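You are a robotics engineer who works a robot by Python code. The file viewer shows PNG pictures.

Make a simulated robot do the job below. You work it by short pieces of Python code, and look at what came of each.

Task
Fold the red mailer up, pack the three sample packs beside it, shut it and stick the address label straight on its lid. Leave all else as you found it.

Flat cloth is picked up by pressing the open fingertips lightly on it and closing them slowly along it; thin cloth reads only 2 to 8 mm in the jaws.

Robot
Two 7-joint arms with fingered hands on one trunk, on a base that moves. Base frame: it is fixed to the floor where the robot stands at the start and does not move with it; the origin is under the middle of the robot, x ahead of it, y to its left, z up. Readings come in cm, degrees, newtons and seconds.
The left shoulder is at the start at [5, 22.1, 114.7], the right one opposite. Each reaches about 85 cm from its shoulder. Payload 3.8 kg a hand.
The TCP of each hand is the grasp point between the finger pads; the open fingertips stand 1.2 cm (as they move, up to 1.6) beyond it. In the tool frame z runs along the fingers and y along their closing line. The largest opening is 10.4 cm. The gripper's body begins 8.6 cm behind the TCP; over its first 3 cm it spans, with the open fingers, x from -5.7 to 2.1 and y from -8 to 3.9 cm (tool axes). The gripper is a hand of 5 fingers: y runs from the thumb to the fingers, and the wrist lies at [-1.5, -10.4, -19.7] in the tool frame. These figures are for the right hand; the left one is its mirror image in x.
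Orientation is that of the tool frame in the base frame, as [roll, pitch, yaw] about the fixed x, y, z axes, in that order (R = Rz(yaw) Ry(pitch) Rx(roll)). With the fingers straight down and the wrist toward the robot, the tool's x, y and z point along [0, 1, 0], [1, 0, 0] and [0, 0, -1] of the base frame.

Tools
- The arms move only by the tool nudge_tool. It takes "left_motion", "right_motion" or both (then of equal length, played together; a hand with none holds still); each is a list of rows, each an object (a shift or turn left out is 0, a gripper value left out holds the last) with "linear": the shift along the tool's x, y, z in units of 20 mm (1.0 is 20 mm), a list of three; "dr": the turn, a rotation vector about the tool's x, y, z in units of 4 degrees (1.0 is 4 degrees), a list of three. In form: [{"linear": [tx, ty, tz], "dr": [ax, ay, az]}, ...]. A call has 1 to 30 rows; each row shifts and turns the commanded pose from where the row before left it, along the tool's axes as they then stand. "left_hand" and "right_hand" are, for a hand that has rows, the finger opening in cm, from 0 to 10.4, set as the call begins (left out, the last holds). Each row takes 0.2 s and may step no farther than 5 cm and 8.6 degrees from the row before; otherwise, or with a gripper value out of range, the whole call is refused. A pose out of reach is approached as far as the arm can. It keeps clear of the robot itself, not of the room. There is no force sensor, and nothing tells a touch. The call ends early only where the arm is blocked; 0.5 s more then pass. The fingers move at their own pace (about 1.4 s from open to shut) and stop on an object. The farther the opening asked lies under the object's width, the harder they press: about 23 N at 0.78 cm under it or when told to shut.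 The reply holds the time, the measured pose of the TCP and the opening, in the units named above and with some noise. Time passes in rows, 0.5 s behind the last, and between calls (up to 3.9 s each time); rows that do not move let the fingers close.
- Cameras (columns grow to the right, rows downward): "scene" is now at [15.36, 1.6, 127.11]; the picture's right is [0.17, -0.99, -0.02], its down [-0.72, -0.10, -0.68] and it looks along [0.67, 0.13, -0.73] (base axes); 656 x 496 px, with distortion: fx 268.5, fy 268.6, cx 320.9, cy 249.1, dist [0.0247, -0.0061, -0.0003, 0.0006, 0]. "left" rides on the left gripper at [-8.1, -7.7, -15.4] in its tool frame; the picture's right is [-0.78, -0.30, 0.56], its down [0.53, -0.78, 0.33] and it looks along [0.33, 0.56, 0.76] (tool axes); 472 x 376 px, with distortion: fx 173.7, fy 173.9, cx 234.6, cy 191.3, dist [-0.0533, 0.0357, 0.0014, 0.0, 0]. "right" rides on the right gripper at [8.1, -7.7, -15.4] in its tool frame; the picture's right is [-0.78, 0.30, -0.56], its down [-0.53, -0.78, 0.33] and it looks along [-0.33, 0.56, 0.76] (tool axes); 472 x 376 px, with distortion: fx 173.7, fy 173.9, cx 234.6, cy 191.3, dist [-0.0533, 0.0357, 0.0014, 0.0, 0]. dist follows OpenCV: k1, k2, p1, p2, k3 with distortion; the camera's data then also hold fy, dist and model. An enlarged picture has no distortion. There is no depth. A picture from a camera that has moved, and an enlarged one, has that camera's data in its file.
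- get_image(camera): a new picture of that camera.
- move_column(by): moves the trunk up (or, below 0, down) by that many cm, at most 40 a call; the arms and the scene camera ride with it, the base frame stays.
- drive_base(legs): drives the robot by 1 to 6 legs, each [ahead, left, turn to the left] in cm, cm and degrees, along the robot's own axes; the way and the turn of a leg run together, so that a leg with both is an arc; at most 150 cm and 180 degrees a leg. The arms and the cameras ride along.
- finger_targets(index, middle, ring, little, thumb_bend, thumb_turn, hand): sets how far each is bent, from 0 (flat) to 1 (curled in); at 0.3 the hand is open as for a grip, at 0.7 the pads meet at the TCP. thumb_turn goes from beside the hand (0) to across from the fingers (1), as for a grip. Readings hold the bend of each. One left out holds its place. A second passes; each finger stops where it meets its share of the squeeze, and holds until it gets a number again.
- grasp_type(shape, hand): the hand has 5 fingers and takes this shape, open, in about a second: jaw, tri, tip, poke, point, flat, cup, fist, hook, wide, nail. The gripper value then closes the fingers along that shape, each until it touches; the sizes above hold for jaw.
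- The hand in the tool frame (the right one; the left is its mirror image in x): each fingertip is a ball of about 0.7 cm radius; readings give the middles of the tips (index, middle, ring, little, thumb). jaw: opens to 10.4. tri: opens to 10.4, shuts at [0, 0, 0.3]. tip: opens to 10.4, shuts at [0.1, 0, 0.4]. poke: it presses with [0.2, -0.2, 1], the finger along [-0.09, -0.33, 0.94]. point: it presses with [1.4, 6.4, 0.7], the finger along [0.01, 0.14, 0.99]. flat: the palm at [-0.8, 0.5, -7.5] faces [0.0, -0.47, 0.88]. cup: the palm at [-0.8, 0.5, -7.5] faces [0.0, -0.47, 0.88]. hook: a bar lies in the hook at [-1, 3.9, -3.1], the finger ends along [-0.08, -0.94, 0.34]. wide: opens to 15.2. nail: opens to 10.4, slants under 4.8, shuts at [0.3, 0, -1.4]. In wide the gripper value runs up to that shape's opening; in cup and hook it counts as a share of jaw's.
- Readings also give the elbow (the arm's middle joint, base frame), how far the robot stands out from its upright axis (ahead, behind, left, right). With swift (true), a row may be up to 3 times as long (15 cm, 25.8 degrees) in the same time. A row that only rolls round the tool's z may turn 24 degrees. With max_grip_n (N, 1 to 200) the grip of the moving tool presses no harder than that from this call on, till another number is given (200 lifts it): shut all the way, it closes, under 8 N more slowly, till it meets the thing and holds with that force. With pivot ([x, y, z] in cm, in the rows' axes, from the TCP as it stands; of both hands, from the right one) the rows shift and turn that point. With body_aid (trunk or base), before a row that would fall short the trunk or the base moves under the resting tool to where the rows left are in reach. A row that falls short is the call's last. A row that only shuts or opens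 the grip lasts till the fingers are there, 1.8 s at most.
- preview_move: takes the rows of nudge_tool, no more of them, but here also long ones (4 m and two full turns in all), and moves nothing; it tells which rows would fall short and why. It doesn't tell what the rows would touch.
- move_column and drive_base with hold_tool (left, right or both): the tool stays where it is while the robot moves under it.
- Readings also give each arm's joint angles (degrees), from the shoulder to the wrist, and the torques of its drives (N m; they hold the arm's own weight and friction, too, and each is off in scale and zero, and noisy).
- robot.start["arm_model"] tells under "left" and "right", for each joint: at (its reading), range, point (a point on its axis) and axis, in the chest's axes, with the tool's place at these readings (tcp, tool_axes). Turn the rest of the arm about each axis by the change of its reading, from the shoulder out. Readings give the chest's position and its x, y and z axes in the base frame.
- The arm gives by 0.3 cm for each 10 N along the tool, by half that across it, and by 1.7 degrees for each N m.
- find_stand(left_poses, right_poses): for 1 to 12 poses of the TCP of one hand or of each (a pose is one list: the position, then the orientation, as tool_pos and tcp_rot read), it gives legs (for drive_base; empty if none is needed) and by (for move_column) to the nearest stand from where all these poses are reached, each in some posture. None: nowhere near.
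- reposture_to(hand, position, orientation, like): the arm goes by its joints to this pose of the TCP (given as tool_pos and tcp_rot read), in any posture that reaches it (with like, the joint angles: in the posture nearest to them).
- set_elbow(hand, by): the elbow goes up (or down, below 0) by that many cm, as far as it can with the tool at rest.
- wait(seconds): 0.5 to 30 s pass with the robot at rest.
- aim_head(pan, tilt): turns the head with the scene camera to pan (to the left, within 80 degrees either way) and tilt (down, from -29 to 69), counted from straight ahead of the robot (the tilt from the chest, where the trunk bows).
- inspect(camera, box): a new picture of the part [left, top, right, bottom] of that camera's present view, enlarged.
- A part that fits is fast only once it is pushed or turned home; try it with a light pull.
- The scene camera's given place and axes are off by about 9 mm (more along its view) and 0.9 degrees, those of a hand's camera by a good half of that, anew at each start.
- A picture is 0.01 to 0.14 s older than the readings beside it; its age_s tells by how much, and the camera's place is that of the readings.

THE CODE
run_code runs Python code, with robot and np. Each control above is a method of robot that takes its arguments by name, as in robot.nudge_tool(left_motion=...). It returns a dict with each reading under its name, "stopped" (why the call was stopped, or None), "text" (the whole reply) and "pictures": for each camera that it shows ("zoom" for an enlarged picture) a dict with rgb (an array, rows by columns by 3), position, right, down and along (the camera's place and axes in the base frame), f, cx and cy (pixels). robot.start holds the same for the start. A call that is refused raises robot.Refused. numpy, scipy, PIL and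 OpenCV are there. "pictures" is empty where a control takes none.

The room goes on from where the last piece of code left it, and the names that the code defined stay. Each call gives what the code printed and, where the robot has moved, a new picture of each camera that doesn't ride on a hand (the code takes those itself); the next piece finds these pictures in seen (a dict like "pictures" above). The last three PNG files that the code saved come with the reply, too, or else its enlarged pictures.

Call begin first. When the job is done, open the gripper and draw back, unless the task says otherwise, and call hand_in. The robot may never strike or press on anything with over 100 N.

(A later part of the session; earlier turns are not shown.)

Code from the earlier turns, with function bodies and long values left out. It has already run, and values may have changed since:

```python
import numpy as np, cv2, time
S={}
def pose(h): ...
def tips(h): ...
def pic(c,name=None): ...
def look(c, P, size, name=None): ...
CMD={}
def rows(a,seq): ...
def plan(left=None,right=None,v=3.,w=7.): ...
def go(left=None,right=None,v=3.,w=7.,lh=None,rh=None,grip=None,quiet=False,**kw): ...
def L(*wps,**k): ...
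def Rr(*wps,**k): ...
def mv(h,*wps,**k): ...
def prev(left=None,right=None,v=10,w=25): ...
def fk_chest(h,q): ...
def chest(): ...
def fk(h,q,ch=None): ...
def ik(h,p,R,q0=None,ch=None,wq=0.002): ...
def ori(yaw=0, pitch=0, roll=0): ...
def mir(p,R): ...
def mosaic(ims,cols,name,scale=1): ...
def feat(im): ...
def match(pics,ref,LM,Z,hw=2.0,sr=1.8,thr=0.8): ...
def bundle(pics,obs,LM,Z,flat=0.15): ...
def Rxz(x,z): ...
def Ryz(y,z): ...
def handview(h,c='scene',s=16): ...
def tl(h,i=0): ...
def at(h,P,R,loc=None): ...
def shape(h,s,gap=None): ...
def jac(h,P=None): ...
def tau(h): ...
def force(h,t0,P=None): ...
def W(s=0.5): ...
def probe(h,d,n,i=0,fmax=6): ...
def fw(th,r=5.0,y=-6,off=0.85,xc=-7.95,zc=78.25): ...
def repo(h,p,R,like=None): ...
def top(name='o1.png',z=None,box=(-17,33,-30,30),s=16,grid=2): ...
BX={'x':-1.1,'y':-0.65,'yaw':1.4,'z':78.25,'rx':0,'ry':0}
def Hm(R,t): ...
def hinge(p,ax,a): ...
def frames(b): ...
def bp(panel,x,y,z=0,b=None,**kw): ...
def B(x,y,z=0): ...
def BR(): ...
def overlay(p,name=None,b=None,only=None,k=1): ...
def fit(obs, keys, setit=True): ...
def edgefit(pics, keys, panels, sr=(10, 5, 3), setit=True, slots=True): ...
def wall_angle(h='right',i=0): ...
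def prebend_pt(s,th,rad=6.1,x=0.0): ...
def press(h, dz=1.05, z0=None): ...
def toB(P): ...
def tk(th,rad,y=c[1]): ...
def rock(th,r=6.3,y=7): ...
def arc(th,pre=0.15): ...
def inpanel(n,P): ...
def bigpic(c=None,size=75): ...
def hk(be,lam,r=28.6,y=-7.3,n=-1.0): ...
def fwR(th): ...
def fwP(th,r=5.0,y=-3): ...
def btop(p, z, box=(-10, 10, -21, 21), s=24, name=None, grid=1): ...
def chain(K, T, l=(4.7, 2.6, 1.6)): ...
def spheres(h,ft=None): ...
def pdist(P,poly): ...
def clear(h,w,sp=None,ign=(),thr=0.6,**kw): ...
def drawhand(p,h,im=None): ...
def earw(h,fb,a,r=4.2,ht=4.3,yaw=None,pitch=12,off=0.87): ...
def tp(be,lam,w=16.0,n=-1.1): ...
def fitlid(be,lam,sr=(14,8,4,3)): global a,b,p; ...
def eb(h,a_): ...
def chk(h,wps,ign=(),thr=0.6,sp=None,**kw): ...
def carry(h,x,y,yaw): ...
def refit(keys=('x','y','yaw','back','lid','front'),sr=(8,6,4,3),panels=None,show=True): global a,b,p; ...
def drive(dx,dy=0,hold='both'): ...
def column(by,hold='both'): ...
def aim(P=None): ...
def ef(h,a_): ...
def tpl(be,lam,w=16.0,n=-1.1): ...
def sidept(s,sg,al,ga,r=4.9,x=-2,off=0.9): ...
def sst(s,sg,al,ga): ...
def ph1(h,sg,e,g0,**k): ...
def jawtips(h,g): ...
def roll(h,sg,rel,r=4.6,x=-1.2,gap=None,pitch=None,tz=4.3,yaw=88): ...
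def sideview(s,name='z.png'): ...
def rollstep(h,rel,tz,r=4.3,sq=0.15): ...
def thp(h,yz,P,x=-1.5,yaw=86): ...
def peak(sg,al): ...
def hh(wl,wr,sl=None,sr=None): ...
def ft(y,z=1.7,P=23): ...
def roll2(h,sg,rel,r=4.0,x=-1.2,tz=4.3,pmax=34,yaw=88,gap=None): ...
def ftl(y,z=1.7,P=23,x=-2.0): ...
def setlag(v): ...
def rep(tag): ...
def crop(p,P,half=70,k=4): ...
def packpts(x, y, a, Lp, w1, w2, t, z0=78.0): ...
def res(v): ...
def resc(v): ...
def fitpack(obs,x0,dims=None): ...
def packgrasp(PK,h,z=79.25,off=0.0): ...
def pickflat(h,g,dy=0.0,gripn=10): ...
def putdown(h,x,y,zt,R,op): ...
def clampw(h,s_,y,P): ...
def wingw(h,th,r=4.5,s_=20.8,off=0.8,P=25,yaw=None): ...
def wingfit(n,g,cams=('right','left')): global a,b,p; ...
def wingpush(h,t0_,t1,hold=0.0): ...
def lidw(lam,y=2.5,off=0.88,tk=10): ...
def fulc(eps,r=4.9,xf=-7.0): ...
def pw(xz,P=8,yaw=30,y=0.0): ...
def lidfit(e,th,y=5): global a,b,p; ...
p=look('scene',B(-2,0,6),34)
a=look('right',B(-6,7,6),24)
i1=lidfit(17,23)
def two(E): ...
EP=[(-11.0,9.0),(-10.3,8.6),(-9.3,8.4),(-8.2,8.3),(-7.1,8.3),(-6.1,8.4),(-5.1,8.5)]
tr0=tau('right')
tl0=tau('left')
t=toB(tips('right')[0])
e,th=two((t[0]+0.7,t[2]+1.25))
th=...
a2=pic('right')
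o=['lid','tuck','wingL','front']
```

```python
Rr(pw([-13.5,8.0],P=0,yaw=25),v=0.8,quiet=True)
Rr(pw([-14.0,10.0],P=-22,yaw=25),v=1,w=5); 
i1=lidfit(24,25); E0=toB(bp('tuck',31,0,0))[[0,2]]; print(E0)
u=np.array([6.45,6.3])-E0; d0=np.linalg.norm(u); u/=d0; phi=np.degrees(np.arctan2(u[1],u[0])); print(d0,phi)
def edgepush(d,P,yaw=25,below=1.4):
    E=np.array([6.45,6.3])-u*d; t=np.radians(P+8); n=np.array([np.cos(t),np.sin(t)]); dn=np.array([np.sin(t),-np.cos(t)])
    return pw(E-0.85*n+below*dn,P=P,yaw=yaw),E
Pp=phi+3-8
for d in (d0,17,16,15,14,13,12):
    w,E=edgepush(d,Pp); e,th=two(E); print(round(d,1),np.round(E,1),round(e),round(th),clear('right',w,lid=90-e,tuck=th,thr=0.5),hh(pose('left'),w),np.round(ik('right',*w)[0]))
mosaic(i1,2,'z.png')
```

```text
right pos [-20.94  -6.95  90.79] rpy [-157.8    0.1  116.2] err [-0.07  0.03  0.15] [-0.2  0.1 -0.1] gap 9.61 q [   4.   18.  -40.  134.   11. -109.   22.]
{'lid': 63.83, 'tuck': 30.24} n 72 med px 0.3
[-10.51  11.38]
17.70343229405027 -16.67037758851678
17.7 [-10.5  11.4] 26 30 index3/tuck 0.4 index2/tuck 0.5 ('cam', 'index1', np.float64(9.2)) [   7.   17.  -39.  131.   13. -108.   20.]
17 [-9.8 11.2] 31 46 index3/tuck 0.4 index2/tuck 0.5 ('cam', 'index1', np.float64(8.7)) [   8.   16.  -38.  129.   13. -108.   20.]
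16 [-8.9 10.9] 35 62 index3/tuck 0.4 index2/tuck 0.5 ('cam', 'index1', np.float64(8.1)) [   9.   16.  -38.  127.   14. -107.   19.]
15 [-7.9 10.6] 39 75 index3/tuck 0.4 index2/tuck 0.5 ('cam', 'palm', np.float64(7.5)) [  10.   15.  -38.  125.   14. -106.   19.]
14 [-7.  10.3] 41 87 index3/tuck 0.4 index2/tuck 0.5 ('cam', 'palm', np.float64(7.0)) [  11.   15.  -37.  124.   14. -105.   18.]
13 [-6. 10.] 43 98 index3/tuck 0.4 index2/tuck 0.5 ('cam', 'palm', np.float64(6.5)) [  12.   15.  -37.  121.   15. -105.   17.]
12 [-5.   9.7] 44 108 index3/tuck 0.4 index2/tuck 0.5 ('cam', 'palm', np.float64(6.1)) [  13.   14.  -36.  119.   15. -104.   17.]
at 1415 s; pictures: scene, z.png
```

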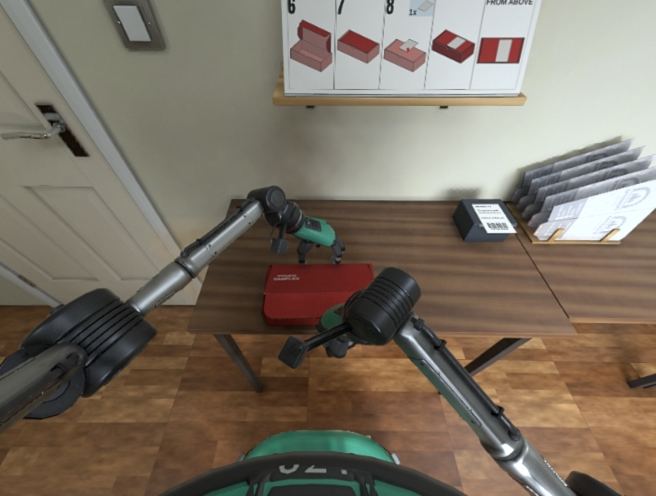

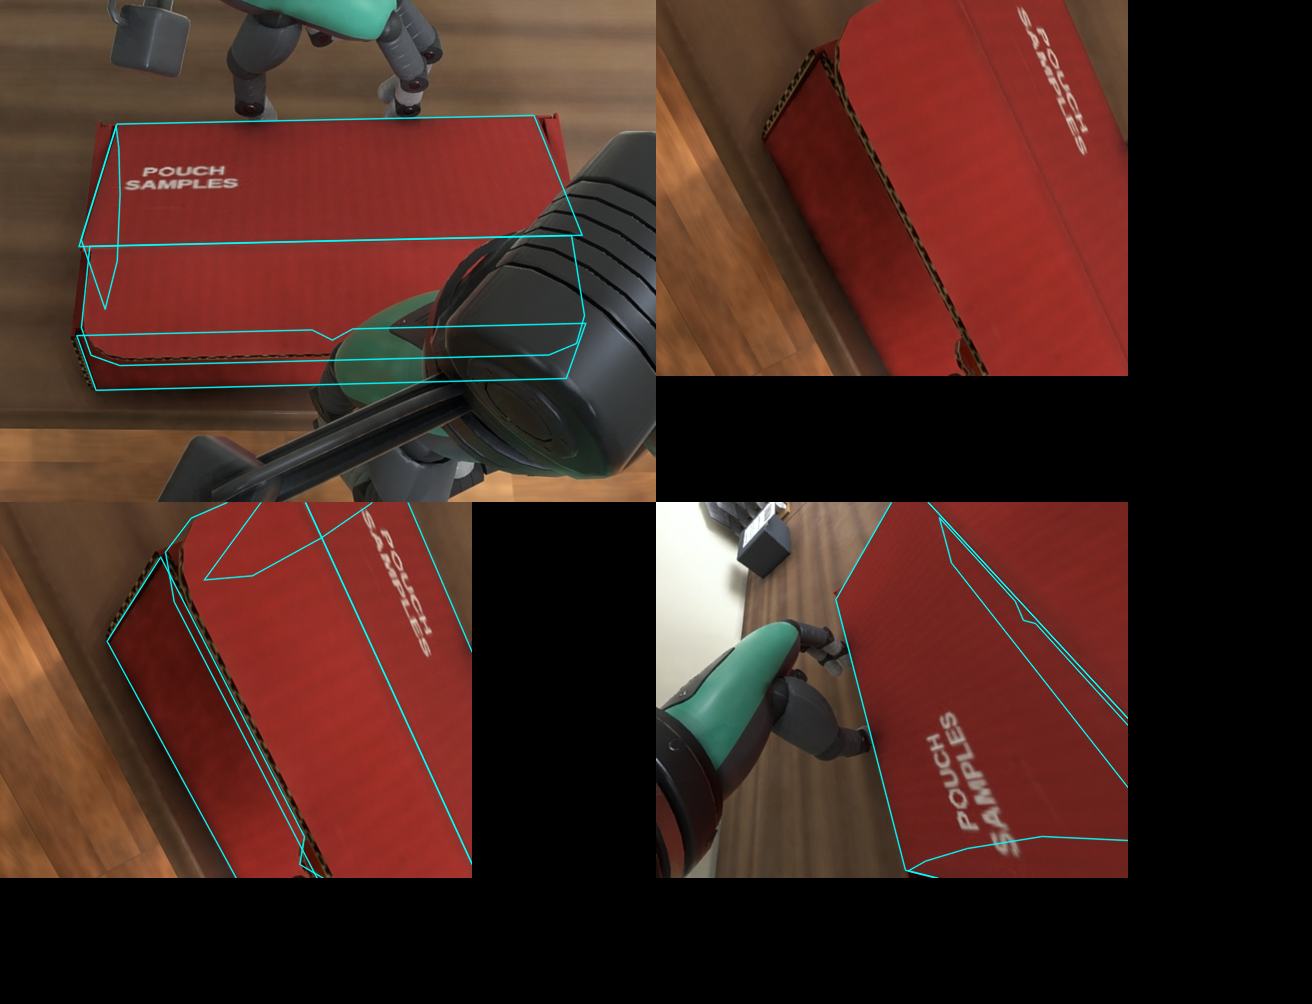

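```python
Pp=-23
Rr(edgepush(18.8,Pp)[0],v=0.8,quiet=True); tr0=tau('right'); tl0=tau('left'); ims=[]
for d in (17.8,17.2,16.6,16.0,15.3):
    Rr(edgepush(d,Pp)[0],v=0.3,quiet=True); F=force('right',tr0,tips('right')[0]); print(d,F,toB(tips('right')[0]),force('left',tl0))
    if d in (17.2,16.0,15.3): ims.append(look('right',tips('right')[0]+[1,2,1],12))
    if np.linalg.norm(F)>22: break
e,th=two(edgepush(d+0.5,Pp)[1]); i1=lidfit(e,th)
mosaic(ims+[i1[0],i1[2],i1[3]],3,'z.png',0.8)
```

```text
17.8 [ 0.24  0.05 -0.06] [-11.82   0.12  10.34] [ 0.34 -0.17 -0.17]
17.2 [ 2.78 -1.12  0.15] [-11.64  -0.28  10.31] [-1.52 -0.66 -0.28]
16.6 [ 6.5  -0.89 -1.12] [-11.01   0.02   9.99] [-5.86 -0.25  0.03]
16.0 [ 8.33  0.15 -1.41] [-10.52   0.02   9.7 ] [-8.25 -0.17  1.34]
15.3 [ 7.97  0.6  -1.26] [-9.49  0.    9.73] [-8.75  0.45  1.76]
{'lid': 51.7, 'tuck': 51.5} n 43 med px 0.78
at 1421 s; pictures: scene, z.png
```

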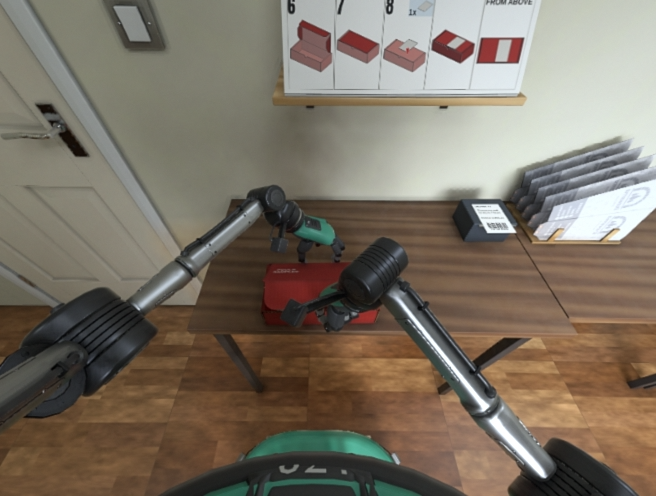

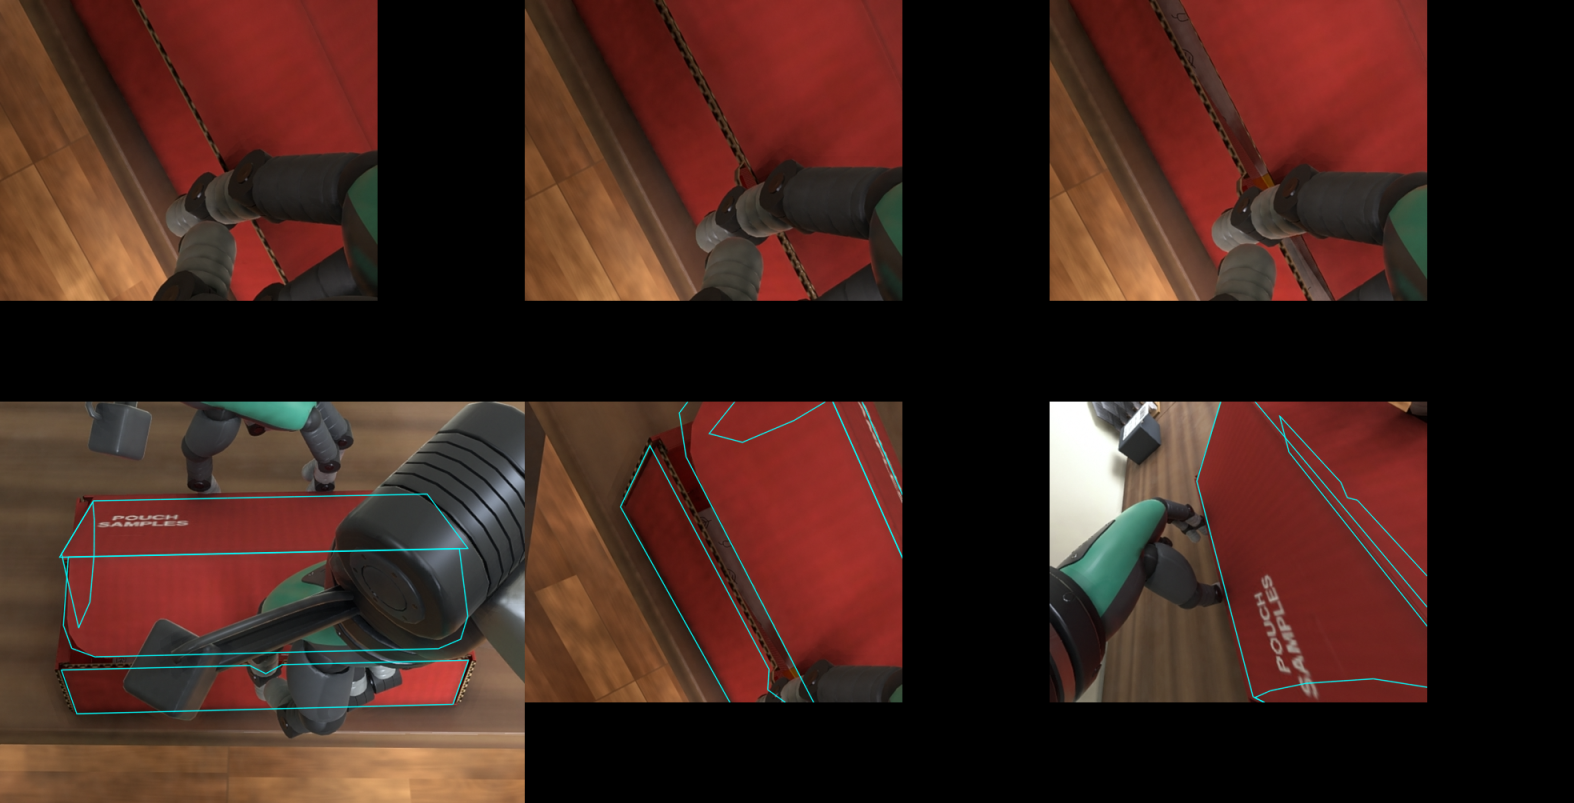

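```python
ims=[]
for d,P_ in ((14.5,-25),(13.7,-26),(13.0,-26),(12.3,-26)):
    Rr(edgepush(d,P_)[0],v=0.3,quiet=True); F=force('right',tr0,tips('right')[0]); print(d,F,toB(tips('right')[0]),force('left',tl0),S['right_joint angles'][5])
    if d in (13.7,12.3): ims.append(look('right',tips('right')[0]+[1,2,1],12))
    if np.linalg.norm(F)>22: break
i1=lidfit(47,92); print(toB(bp('tuck',31,0,0)))
mosaic(ims+[i1[0],i1[2],i1[3],overlay(pic('right'))],3,'z.png',0.8)
```

```text
14.5 [ 6.   -0.2   0.34] [-8.82  0.13  9.45] [-7.05 -0.5   0.07] -109.8
13.7 [5.55 0.3  1.18] [-8.16  0.07  9.2 ] [-5.48 -0.51  0.87] -110.0
13.0 [4.73 0.5  1.33] [-7.3   0.18  9.01] [-4.56 -0.55  0.13] -109.4
12.3 [ 4.97 -0.83  1.74] [-6.74  0.14  8.82] [-4.03 -0.47 -0.35] -108.2
{'lid': 42.07, 'tuck': 96.14} n 61 med px 1.51
[-5.76 -0.   11.22]
at 1425 s; pictures: scene, z.png
```

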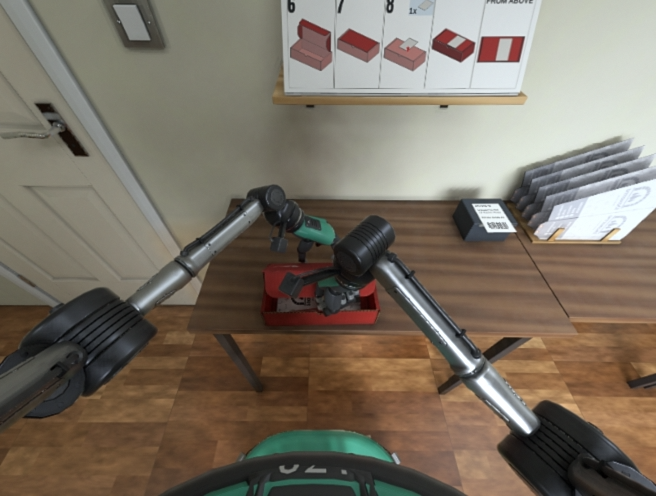

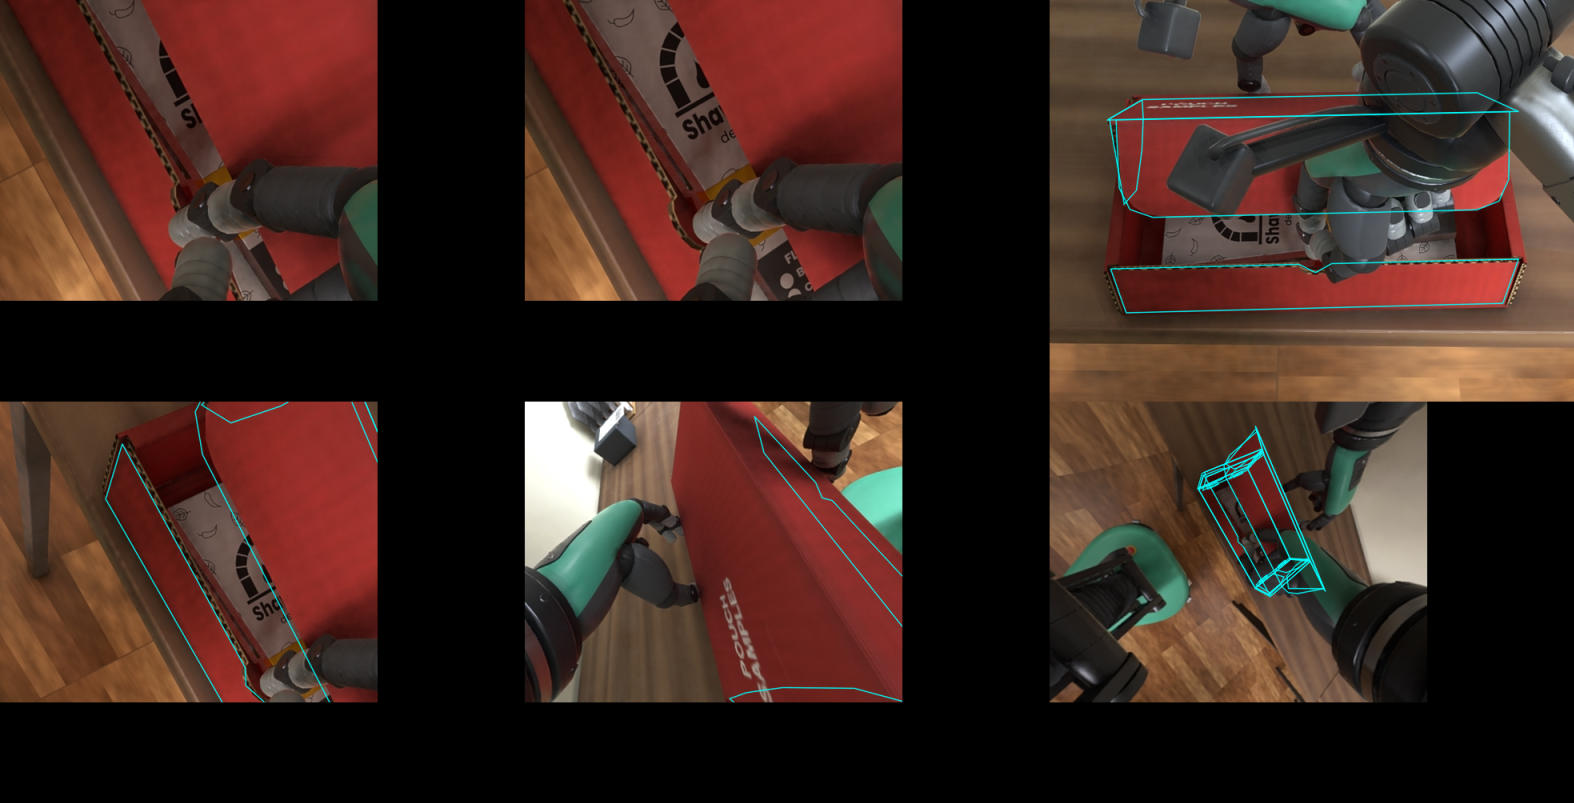

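```python
Rr(edgepush(14,-26)[0],edgepush(16,-24)[0],edgepush(18,-20)[0],v=0.6,quiet=True)
Rr(pw([-13.5,11.0],P=30,yaw=30),v=1.2,w=6)
i1=lidfit(38,68); print(toB(bp('tuck',31,0,0)))
edgefit([p,a],['x','y','yaw'],['front','sideL','sideR'],sr=(5,4,3))
mosaic([i1[0],i1[2],p,overlay(pic('right'))],2,'z.png')
```

```text
right pos [-19.85  -7.14  86.02] rpy [149.9   0.1 121.4] err [-0.14  0.03 -0.08] [-0.  -0.1  0.1] gap 9.62 q [-37.  38. -30. 134. -37. -20.  47.]
{'lid': 56.78, 'tuck': 62.91} n 102 med px 0.89
[-9.   -0.   10.25]
{'x': -2.52, 'y': -2.91, 'yaw': 3.6} n 47 med px 1.12
at 1430 s; pictures: scene, z.png
```

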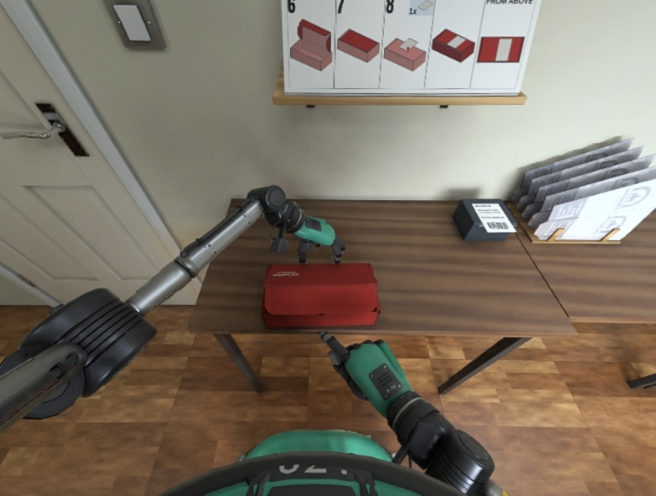

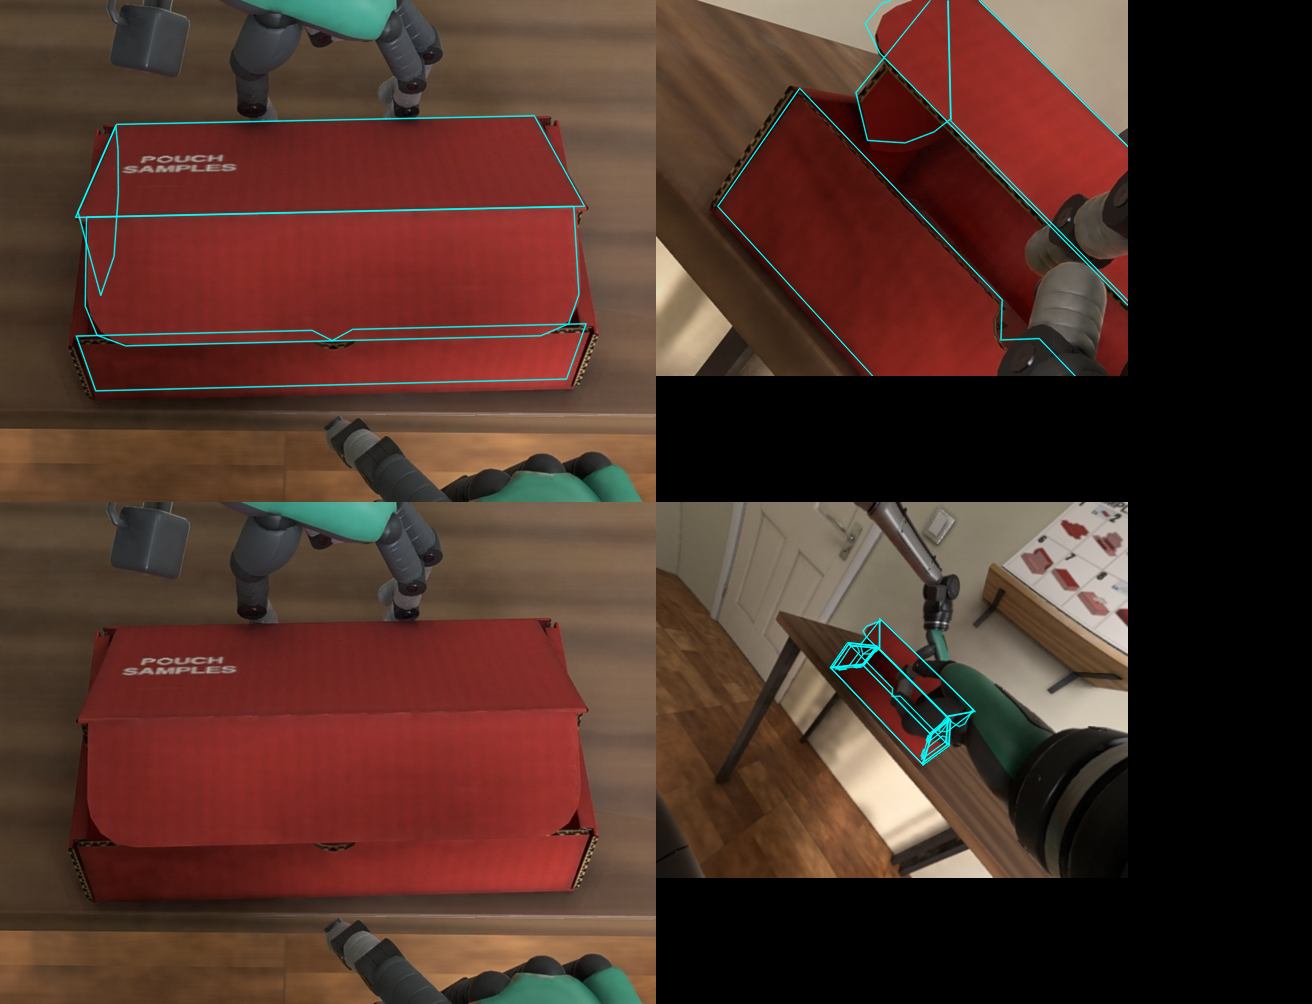

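```python
BX.update(x=-2.6,y=-2.8,yaw=1.0)
p=look('scene',B(-2,0,5),34); a=look('right',B(-6,5,5),26); b=look('left',B(0,8,5),30)
edgefit([p],['x','y','yaw'],['front'],sr=(5,4,3))
edgefit([p,a,b],['lid','tuck'],['lid','tuck','wingL'],sr=(8,5,3))
def face(eps,th,r,off=0.87): return toB(bp('tuck',25.2+r,0,-off,lid=90-eps,tuck=th))[[0,2]]
e0,t0_=90-BX['lid'],BX['tuck']
seqI=[(e0,t0_,3.6),(e0+1,75,3.6),(e0+2,87,3.55),(e0+2,97,3.5),(e0+1,106,3.5),(e0-1,112,3.4)]
seqD=[(29,112,3.4),(26,112,3.35),(23,111,3.3),(20,109,3.25)]
for e,th,r in seqI+seqD:
    w=pw(face(e,th,r),P=25,yaw=32); print(round(e),round(th),np.round(face(e,th,r),2),'tip',toB(bp('tuck',30.8,0,0,lid=90-e,tuck=th))[[0,2]],clear('right',w,lid=90-e,tuck=th,thr=0.4),np.round(ik('right',*w)[0]))
o=['lid','tuck','wingL','front']; mosaic([overlay(p,only=o),overlay(a,only=o)],2,'z.png'); print([toB(t) for t in tips('left')[[0,4]]])
```

```text
{'x': -2.8, 'y': -2.99, 'yaw': 1.39} n 39 med px 0.38
{'lid': 56.26, 'tuck': 62.4} n 58 med px 0.78
34 62 [-7.48 12.25] tip [-8.82 10.53] index3/tuck 0.0 [-15.  46. -38. 134. -12. -33.  39.]
35 75 [-7.09 11.73] tip [-8.05  9.78] index3/tuck 0.1 [-14.  46. -38. 133. -12. -33.  39.]
36 87 [-6.56 11.35] tip [-7.16  9.2 ] index3/tuck 0.1 [-13.  45. -38. 131. -12. -32.  39.]
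36 97 [-6.1  10.92] tip [-6.35  8.66] index3/tuck 0.1 [-12.  45. -39. 130. -11. -32.  39.]
35 106 [-5.73 10.36] tip [-5.58  8.09] index3/tuck 0.1 [-11.  44. -39. 129. -11. -31.  39.]
33 112 [-5.51  9.86] tip [-5.07  7.53] index3/tuck 0.1 [-11.  44. -40. 127. -12. -30.  39.]
29 112 [-5.72  9.07] tip [-5.12  6.78] index3/tuck 0.1 [-11.  44. -40. 126. -13. -29.  40.]
26 112 [-5.84  8.48] tip [-5.13  6.17] index3/tuck 0.1 [-12.  43. -40. 125. -14. -28.  40.]
23 111 [-5.99  7.9 ] tip [-5.21  5.57] index3/tuck 0.1 [-12.  43. -40. 124. -15. -27.  41.]
20 109 [-6.18  7.32] tip [-5.35  4.96] index3/tuck 0.1 [-13.  42. -40. 123. -16. -26.  41.]
[array([ 7.87, -3.75,  5.3 ]), array([7.98, 3.76, 5.34])]
at 1430 s; pictures: z.png
```

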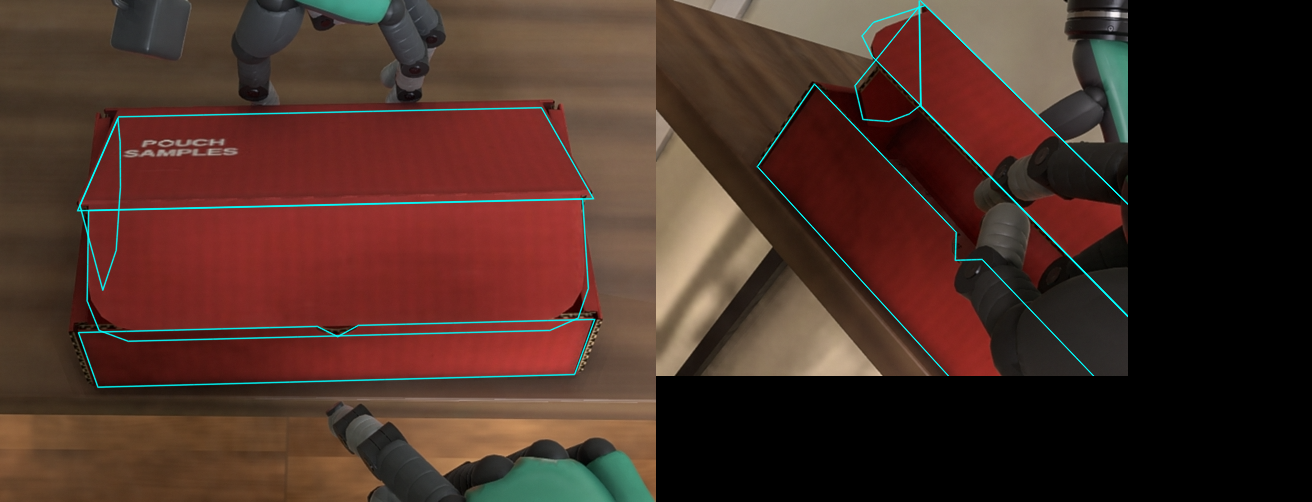

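```python
BX.update(x=-2.6,y=-2.85,yaw=1.25,back=88,front=88,lid=58.3)
def face(eps,th,r,off=0.87): return toB(bp('tuck',25.2+r,0,-off,lid=180-BX['back']-90-eps+0,tuck=th))[[0,2]]
print(face(33.7,62,3.6))
L(CMD['left'][0]+BR()@[-0.3,0,0],v=0.3,quiet=True)
f0=face(e0,t0_,3.6,off=2.2)
wr=[pw([-11.5,13.5],P=25,yaw=32),pw(f0,P=25,yaw=32)]; prev(right=wr+[pw(face(*s_),P=25,yaw=32) for s_ in seqI+seqD]); chk('right',wr)
Rr(*wr,v=1,quiet=True); tr0=tau('right'); tl0=tau('left')
for s_ in seqI:
    Rr(pw(face(*s_),P=25,yaw=32),v=0.3,quiet=True); F=force('right',tr0,tips('right')[0]); print(np.round(s_),F,toB(tips('right')[0]),force('left',tl0))
    if np.linalg.norm(F)>20: break
BX.update(lid=92-33,tuck=104)
p=look('scene',B(-2,0,6),34); a=look('right',B(-6,7,6),18); b=look('left',B(-3,8,6),24)
edgefit([p,a,b],['lid','tuck'],['lid','tuck','wingL'],sr=(10,6,4,3)); print(toB(bp('tuck',30.8,0,0)))
mosaic([p,overlay(p,only=o),a,overlay(a,only=o)],2,'z.png')
```

```text
[12.64 20.24]
every row is in reach
right fingertips at the last pose, as now bent (base frame): [[54.6, 23.0, 97.1], [51.5, 14.5, 99.5], [52.4, 13.3, 99.7], [53.3, 12.4, 100.2], [52.0, 20.0, 98.3]]
[34. 62.  4.] [-2.13 -0.88  0.65] [12.7  -0.16 20.24] [-0.11  0.16  0.12]
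[35. 75.  4.] [-2.22 -0.7   0.42] [12.14  0.02 19.79] [-0.15  0.2   0.07]
[36. 87.  4.] [-1.89 -0.88  0.75] [11.73  0.07 19.15] [-0.2   0.64  0.82]
[36. 97.  4.] [-0.59  1.11 -0.53] [11.39 -0.04 18.78] [0.09 0.07 0.31]
[ 35. 106.   4.] [-3.91 -1.93  0.74] [10.77 -0.02 18.32] [-0.19  0.1   0.05]
[ 33. 112.   3.] [-2.69 -0.79  0.25] [10.19 -0.   18.17] [ 0.07 -0.09  0.  ]
{'lid': 60.35, 'tuck': 19.15} n 113 med px 2.26
[-9.4  -0.   14.04]
at 1444 s; pictures: scene, z.png
```

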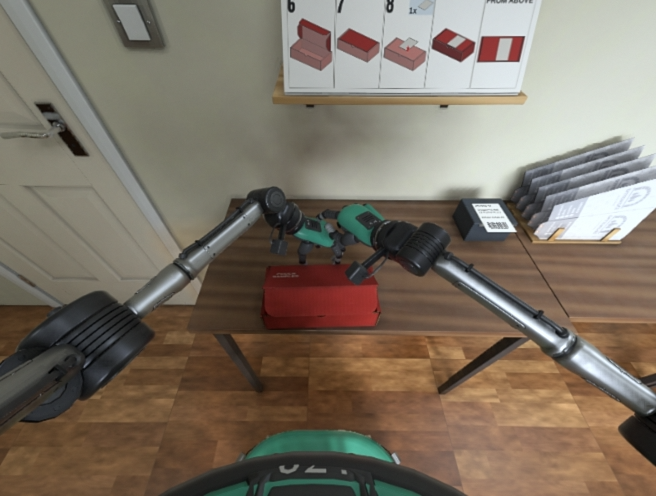

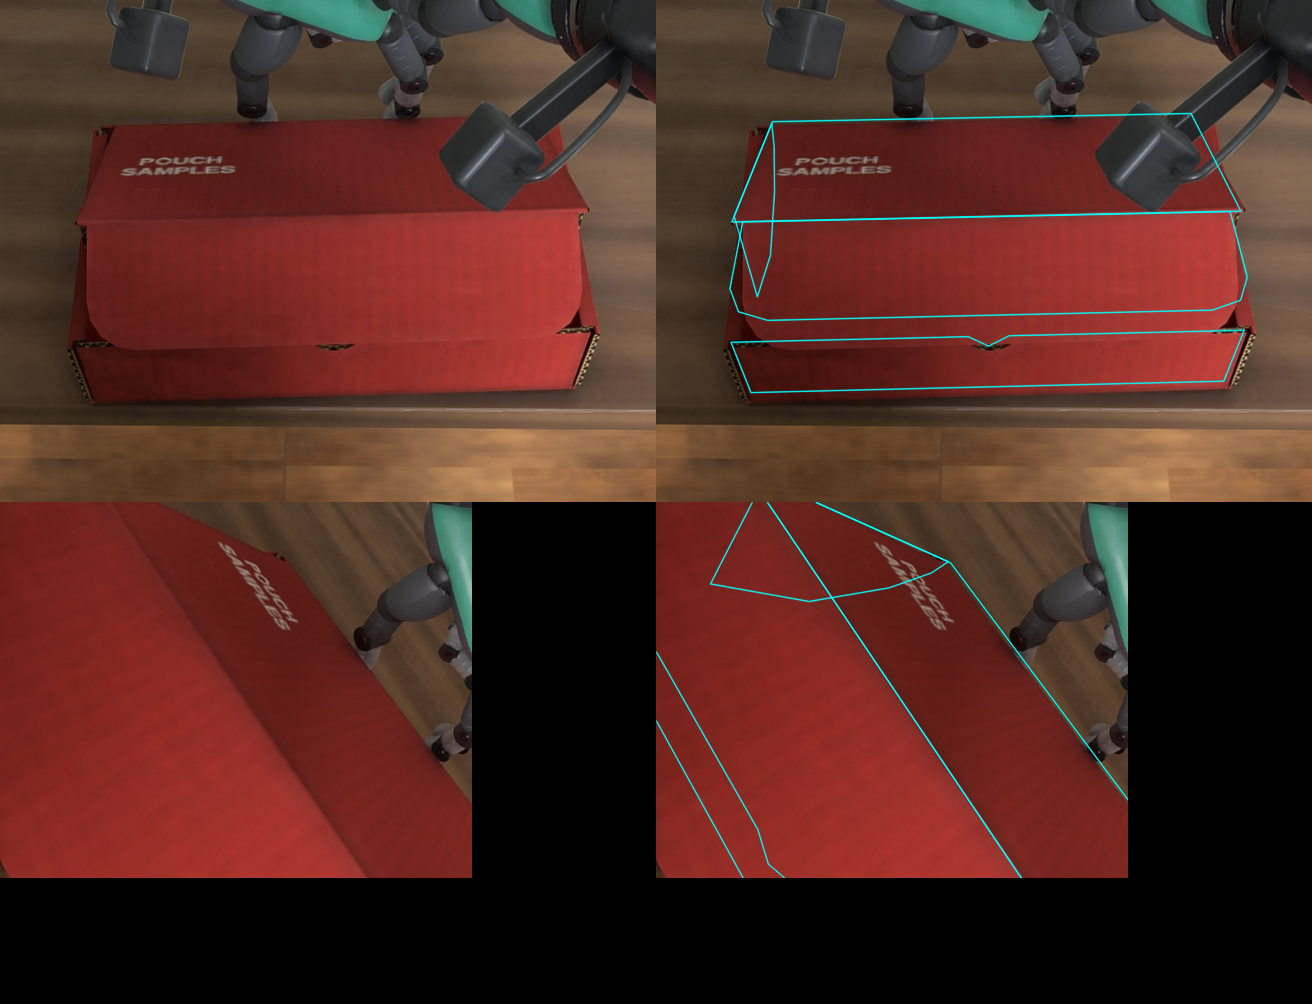

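```python
BX.update(lid=59.5,tuck=63)
print(hh(pose('left'),pose('right')),S['right_joint angles'])
w1=(CMD['right'][0]+[-1,-2.5,2.5],CMD['right'][1]); w2=(w1[0]+[-12,-2,0],w1[1]); w3=pw([-11.5,17],P=25,yaw=32)
seq=plan(right=[w1,w2,w3],v=1.5,w=8)['right']; print([hh(pose('left'),w)[2] for w in seq]); chk('right',[w1,w2,w3]); prev(right=[w1,w2,w3])
```

```text
('palm', 'index3', np.float64(0.7)) [24.8, 39.1, -44.3, 112.8, 22.0, -39.6, 24.2]
[np.float64(1.9), np.float64(2.9), np.float64(3.9), np.float64(4.0), np.float64(4.0), np.float64(4.3), np.float64(4.8), np.float64(5.5), np.float64(6.3), np.float64(7.3), np.float64(8.3), np.float64(8.5), np.float64(8.2), np.float64(8.0), np.float64(8.1), np.float64(8.3), np.float64(8.7), np.float64(9.3), np.float64(10.0)]
right hand would fall short: row 5 (row 5: joint 4 at its end (1 is at the shoulder); short by 5.1 cm and 0.0 degrees; the last pose is in reach with the trunk moved by 5.0 cm; with body_aid the robot looks for a place from which the rows are in reach)
right fingertips at the last pose, as now bent (base frame): [[37.0, 15.7, 95.2], [33.9, 7.2, 97.6], [34.9, 6.0, 97.8], [35.8, 5.1, 98.2], [34.4, 12.7, 96.3]]
at 1444 s; pictures: scene
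```

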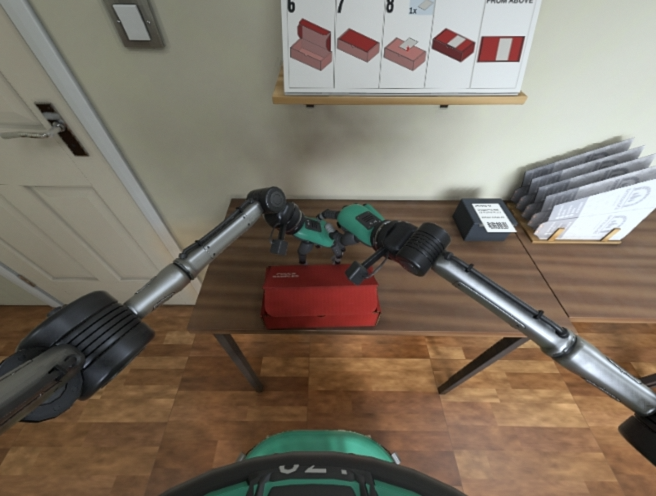

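```python
w2=(w1[0]+[-8,-2,-1],w1[1]); prev(right=[w1,w2]); Rr(w1,w2,v=1.5)
drive(-5,0); print([toB(t) for t in tips('left')[[0,4]]])
def face(eps,th,r,off=0.87): return toB(bp('tuck',25.2+r,0,-off,lid=180-BX['back']-eps,tuck=th))[[0,2]]
p=look('scene',B(-2,0,5),34); a=look('right',B(-3,5,5),30); b=look('left',B(0,8,5),30)
BX.update(x=-2.9,back=87,front=89)
edgefit([p],['x','y','yaw'],['front'],sr=(6,4,3))
edgefit([p,a,b],['back','lid','tuck'],['lid','tuck'],sr=(8,5,3))
e0,t0_=180-BX['back']-BX['lid'],BX['tuck']; print(e0,t0_,face(e0,t0_,3.6),[toB(t) for t in tips('left')[[0,4]]])
mosaic([overlay(p,only=o),overlay(a,only=o)],2,'z.png')
```

```text
every row is in reach
right fingertips at the last pose, as now bent (base frame): [[50.3, 16.6, 98.0], [47.2, 8.1, 100.3], [48.2, 6.8, 100.6], [49.1, 6.0, 101.0], [47.7, 13.6, 99.1]]
right pos [ -5.23 -11.43  95.4 ] rpy [154.8   0.3 123.3] err [ 0.21 -0.02  0.05] [-0.1 -0.3  0.1] gap 9.62 q [  6.  56. -35. 133.  17. -38.  33.]
drive None [-53.41  -2.16 125.98]
left pos [ 4.99 -2.75 83.99] rpy [180.   -0.2   7.6] err [0. 0. 0.] [0. 0. 0.] gap 5.87 q [ 54.   4. -44.  42.  69. -66. -67.]
right pos [ -5.22 -11.43  95.42] rpy [155.    0.1 123.3] err [0. 0. 0.] [0. 0. 0.] gap 9.62 q [ 17.  51. -39. 124.  25. -38.  27.]
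[array([ 7.2 , -3.77,  5.28]), array([7.12, 3.67, 5.57])]
{'x': -3.26, 'y': -2.9, 'yaw': 1.38} n 37 med px 0.36
{'back': 84.17, 'lid': 62.78, 'tuck': 62.74} n 110 med px 0.29
33.04642438085103 62.7368265730525 [-6.9  12.03] [array([ 7.85, -3.76,  5.28]), array([7.78, 3.69, 5.57])]
at 1448 s; pictures: scene, z.png
```

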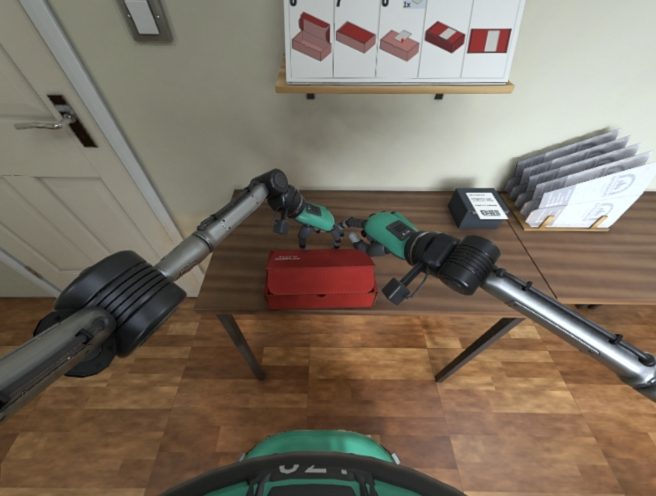

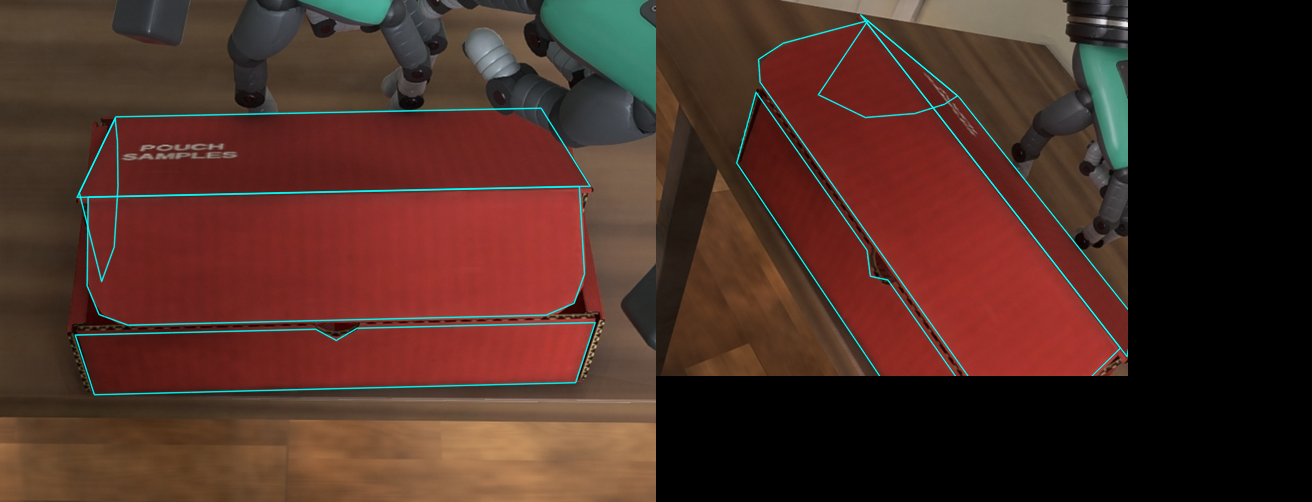

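```python
seqI=[(e0,t0_,3.6),(e0+1,75,3.6),(e0+2,87,3.55),(e0+1.5,97,3.5),(e0,104,3.5),(e0-2,108,3.4)]
seqD=[(28,108,3.4),(25,108,3.35),(22,107,3.3),(19.5,105,3.25)]
pts=[face(*s_) for s_ in seqI+seqD]; print(np.round(pts,2).tolist())
assert all(-9<q[0]<-4.5 and 6.5<q[1]<13.5 for q in pts)
f0=face(e0,t0_,3.6,off=2.3)
wr=[pw([-5,18],P=25,yaw=32),pw([-9.5,15.5],P=25,yaw=32),pw(f0,P=25,yaw=32)]
prev(right=wr+[pw(q,P=25,yaw=32) for q in pts]); chk('right',wr); print([hh(pose('left'),w)[2] for w in plan(right=wr,v=3,w=8)['right']],[np.round(ik('right',*w)[0]) for w in wr])
```

```text
[[-6.9, 12.03], [-6.52, 11.54], [-5.98, 11.16], [-5.55, 10.63], [-5.31, 10.03], [-5.19, 9.57], [-5.35, 8.92], [-5.47, 8.31], [-5.61, 7.72], [-5.77, 7.25]]
every row is in reach
right fingertips at the last pose, as now bent (base frame): [[41.6, 17.4, 85.5], [38.5, 8.9, 87.8], [39.5, 7.7, 88.0], [40.3, 6.8, 88.5], [39.0, 14.4, 86.6]]
[np.float64(6.7), np.float64(6.4), np.float64(6.1), np.float64(7.8), np.float64(9.8), np.float64(10.1)] [array([  4.,  46., -39., 133.,   7., -42.,  33.]), array([ -9.,  46., -36., 136.,  -2., -38.,  34.]), array([ -6.,  44., -37., 130.,  -1., -35.,  32.])]
at 1448 s; pictures: scene
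```

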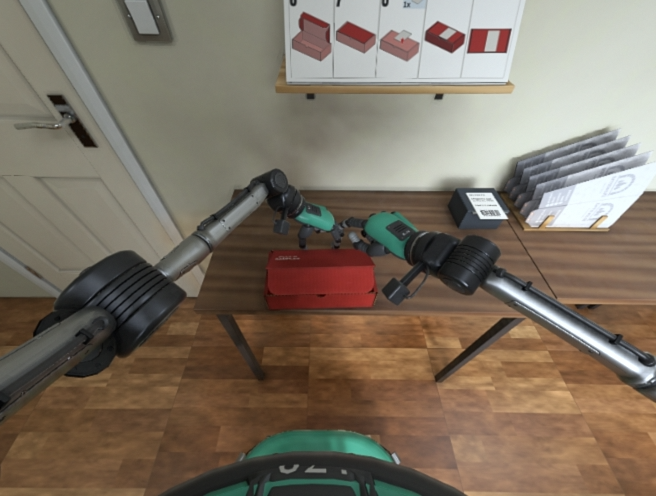

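```python
Rr(*wr,v=1.5,quiet=True); tr0=tau('right'); tl0=tau('left')
for q in pts[:6]:
    Rr(pw(q,P=25,yaw=32),v=0.3,quiet=True); F=force('right',tr0,tips('right')[0]); print(np.round(q,2),F,toB(tips('right')[0]),force('left',tl0))
    if np.linalg.norm(F)>20: break
def lidfit(e,th):
    global p,a,b
    BX.update(lid=180-BX['back']-e,tuck=th)
    p=look('scene',B(-2,0,6),34); a=look('right',B(-6,7,6),18); b=look('left',B(-3,8,6),24)
    edgefit([p,a,b],['lid','tuck'],['lid','tuck','wingL'],sr=(10,6,4,3)); print('eps',180-BX['back']-BX['lid'],'tip',toB(bp('tuck',30.8,0,0)))
    o=['lid','tuck','wingL','front']
    return [p,overlay(p,only=o),a,overlay(a,only=o)]
mosaic(lidfit(30,100),2,'z.png')
```

```text
[-6.9  12.03] [ 3.44  3.24 -2.12] [-7.07 -0.21 11.88] [-0.13  0.17  0.2 ]
[-6.52 11.54] [ 5.42  4.26 -2.5 ] [-6.69 -0.17 11.3 ] [-0.2  -0.08  0.02]
[-5.98 11.16] [ 3.24  2.28 -1.58] [-6.21 -0.11 11.09] [-0.3   0.06  0.49]
[-5.55 10.63] [ 5.74  2.85 -2.92] [-5.79 -0.07 10.48] [-1.95 -0.97 -0.22]
[-5.31 10.03] [ 5.66  1.64 -2.06] [-5.64 -0.11  9.86] [-2.94 -0.32 -0.03]
[-5.19  9.57] [ 9.28  3.63 -4.27] [-5.82 -0.24  9.47] [-4.18  0.13  0.74]
{'lid': 62.71, 'tuck': 97.9} n 76 med px 2.02
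eps 33.11848889400193 tip [-5.72 -0.    8.  ]
at 1458 s; pictures: scene, z.png
```

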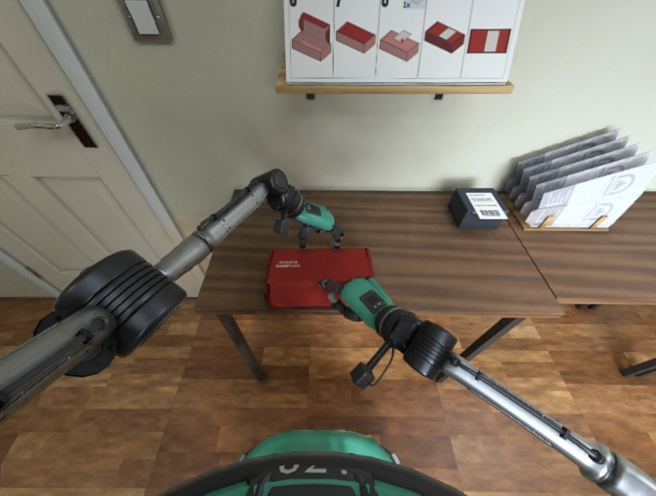

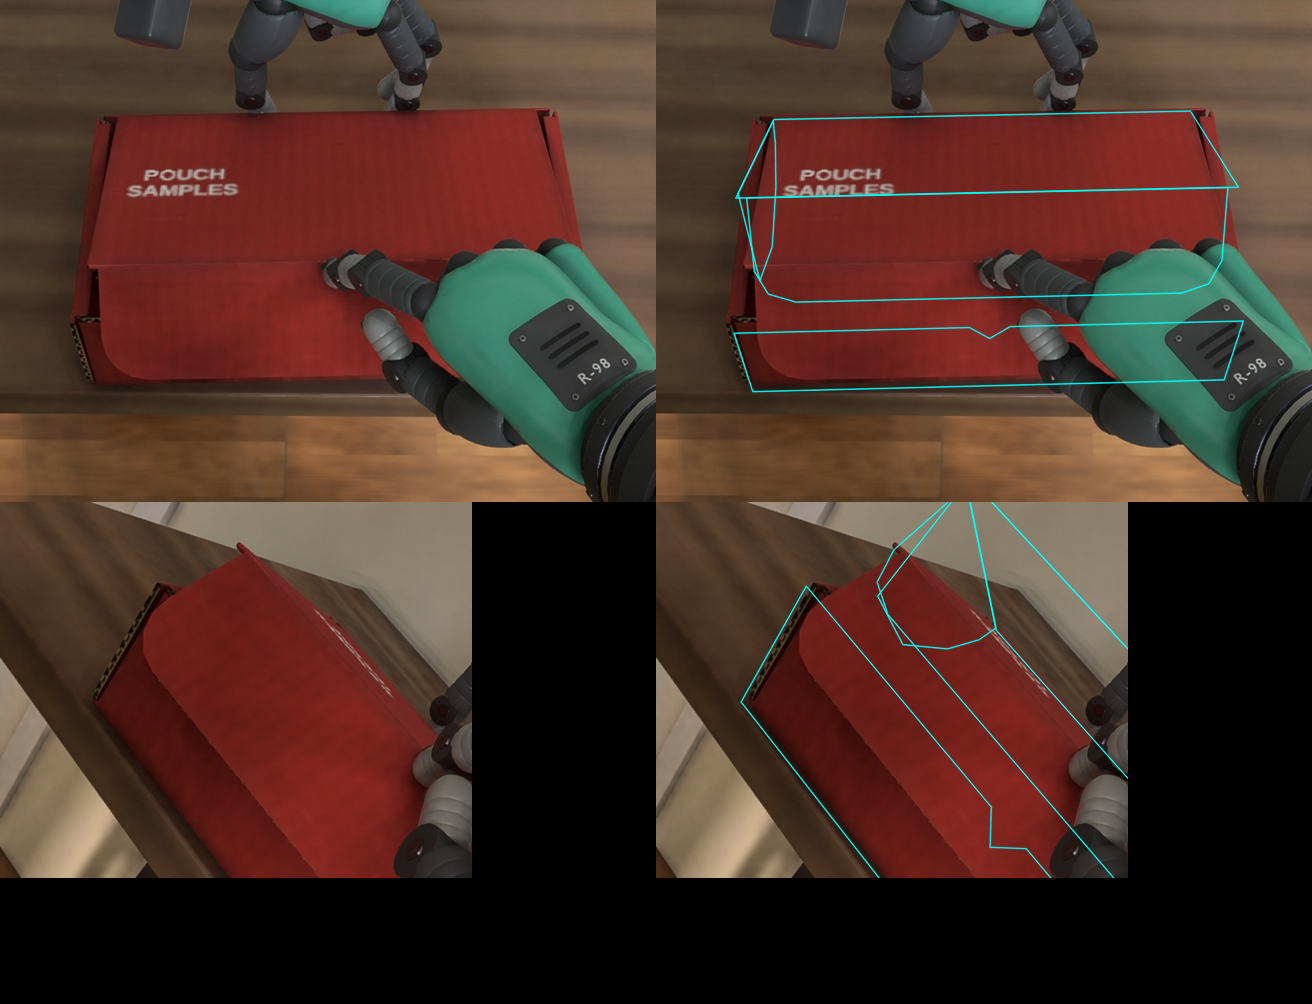

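```python
Rr(pw([-7.0,11.0],P=25,yaw=32),pw([-9.5,14.0],P=20,yaw=30),v=0.6,quiet=True)
Rr(pw([-13.0,12.0],P=0,yaw=25),pw([-13.5,9.0],P=-15,yaw=25),v=1.2,w=6)
ims=lidfit(28,63); print([toB(t) for t in tips('left')[[0,4]]])
mosaic(ims,2,'z.png')
```

```text
right pos [-21.68  -7.42  88.91] rpy [-165.1    0.3  116.5] err [-0.06 -0.27  0.  ] [-0.2 -0.2  0.1] gap 0.0 q [ 12.  29. -45. 131.  18. -95.  29.]
{'lid': 66.11, 'tuck': 68.25} n 78 med px 0.88
eps 29.723061886031104 tip [-8.1  -0.    8.95]
[array([ 7.79, -3.71,  5.36]), array([7.86, 3.79, 5.45])]
at 1462 s; pictures: scene, z.png
```

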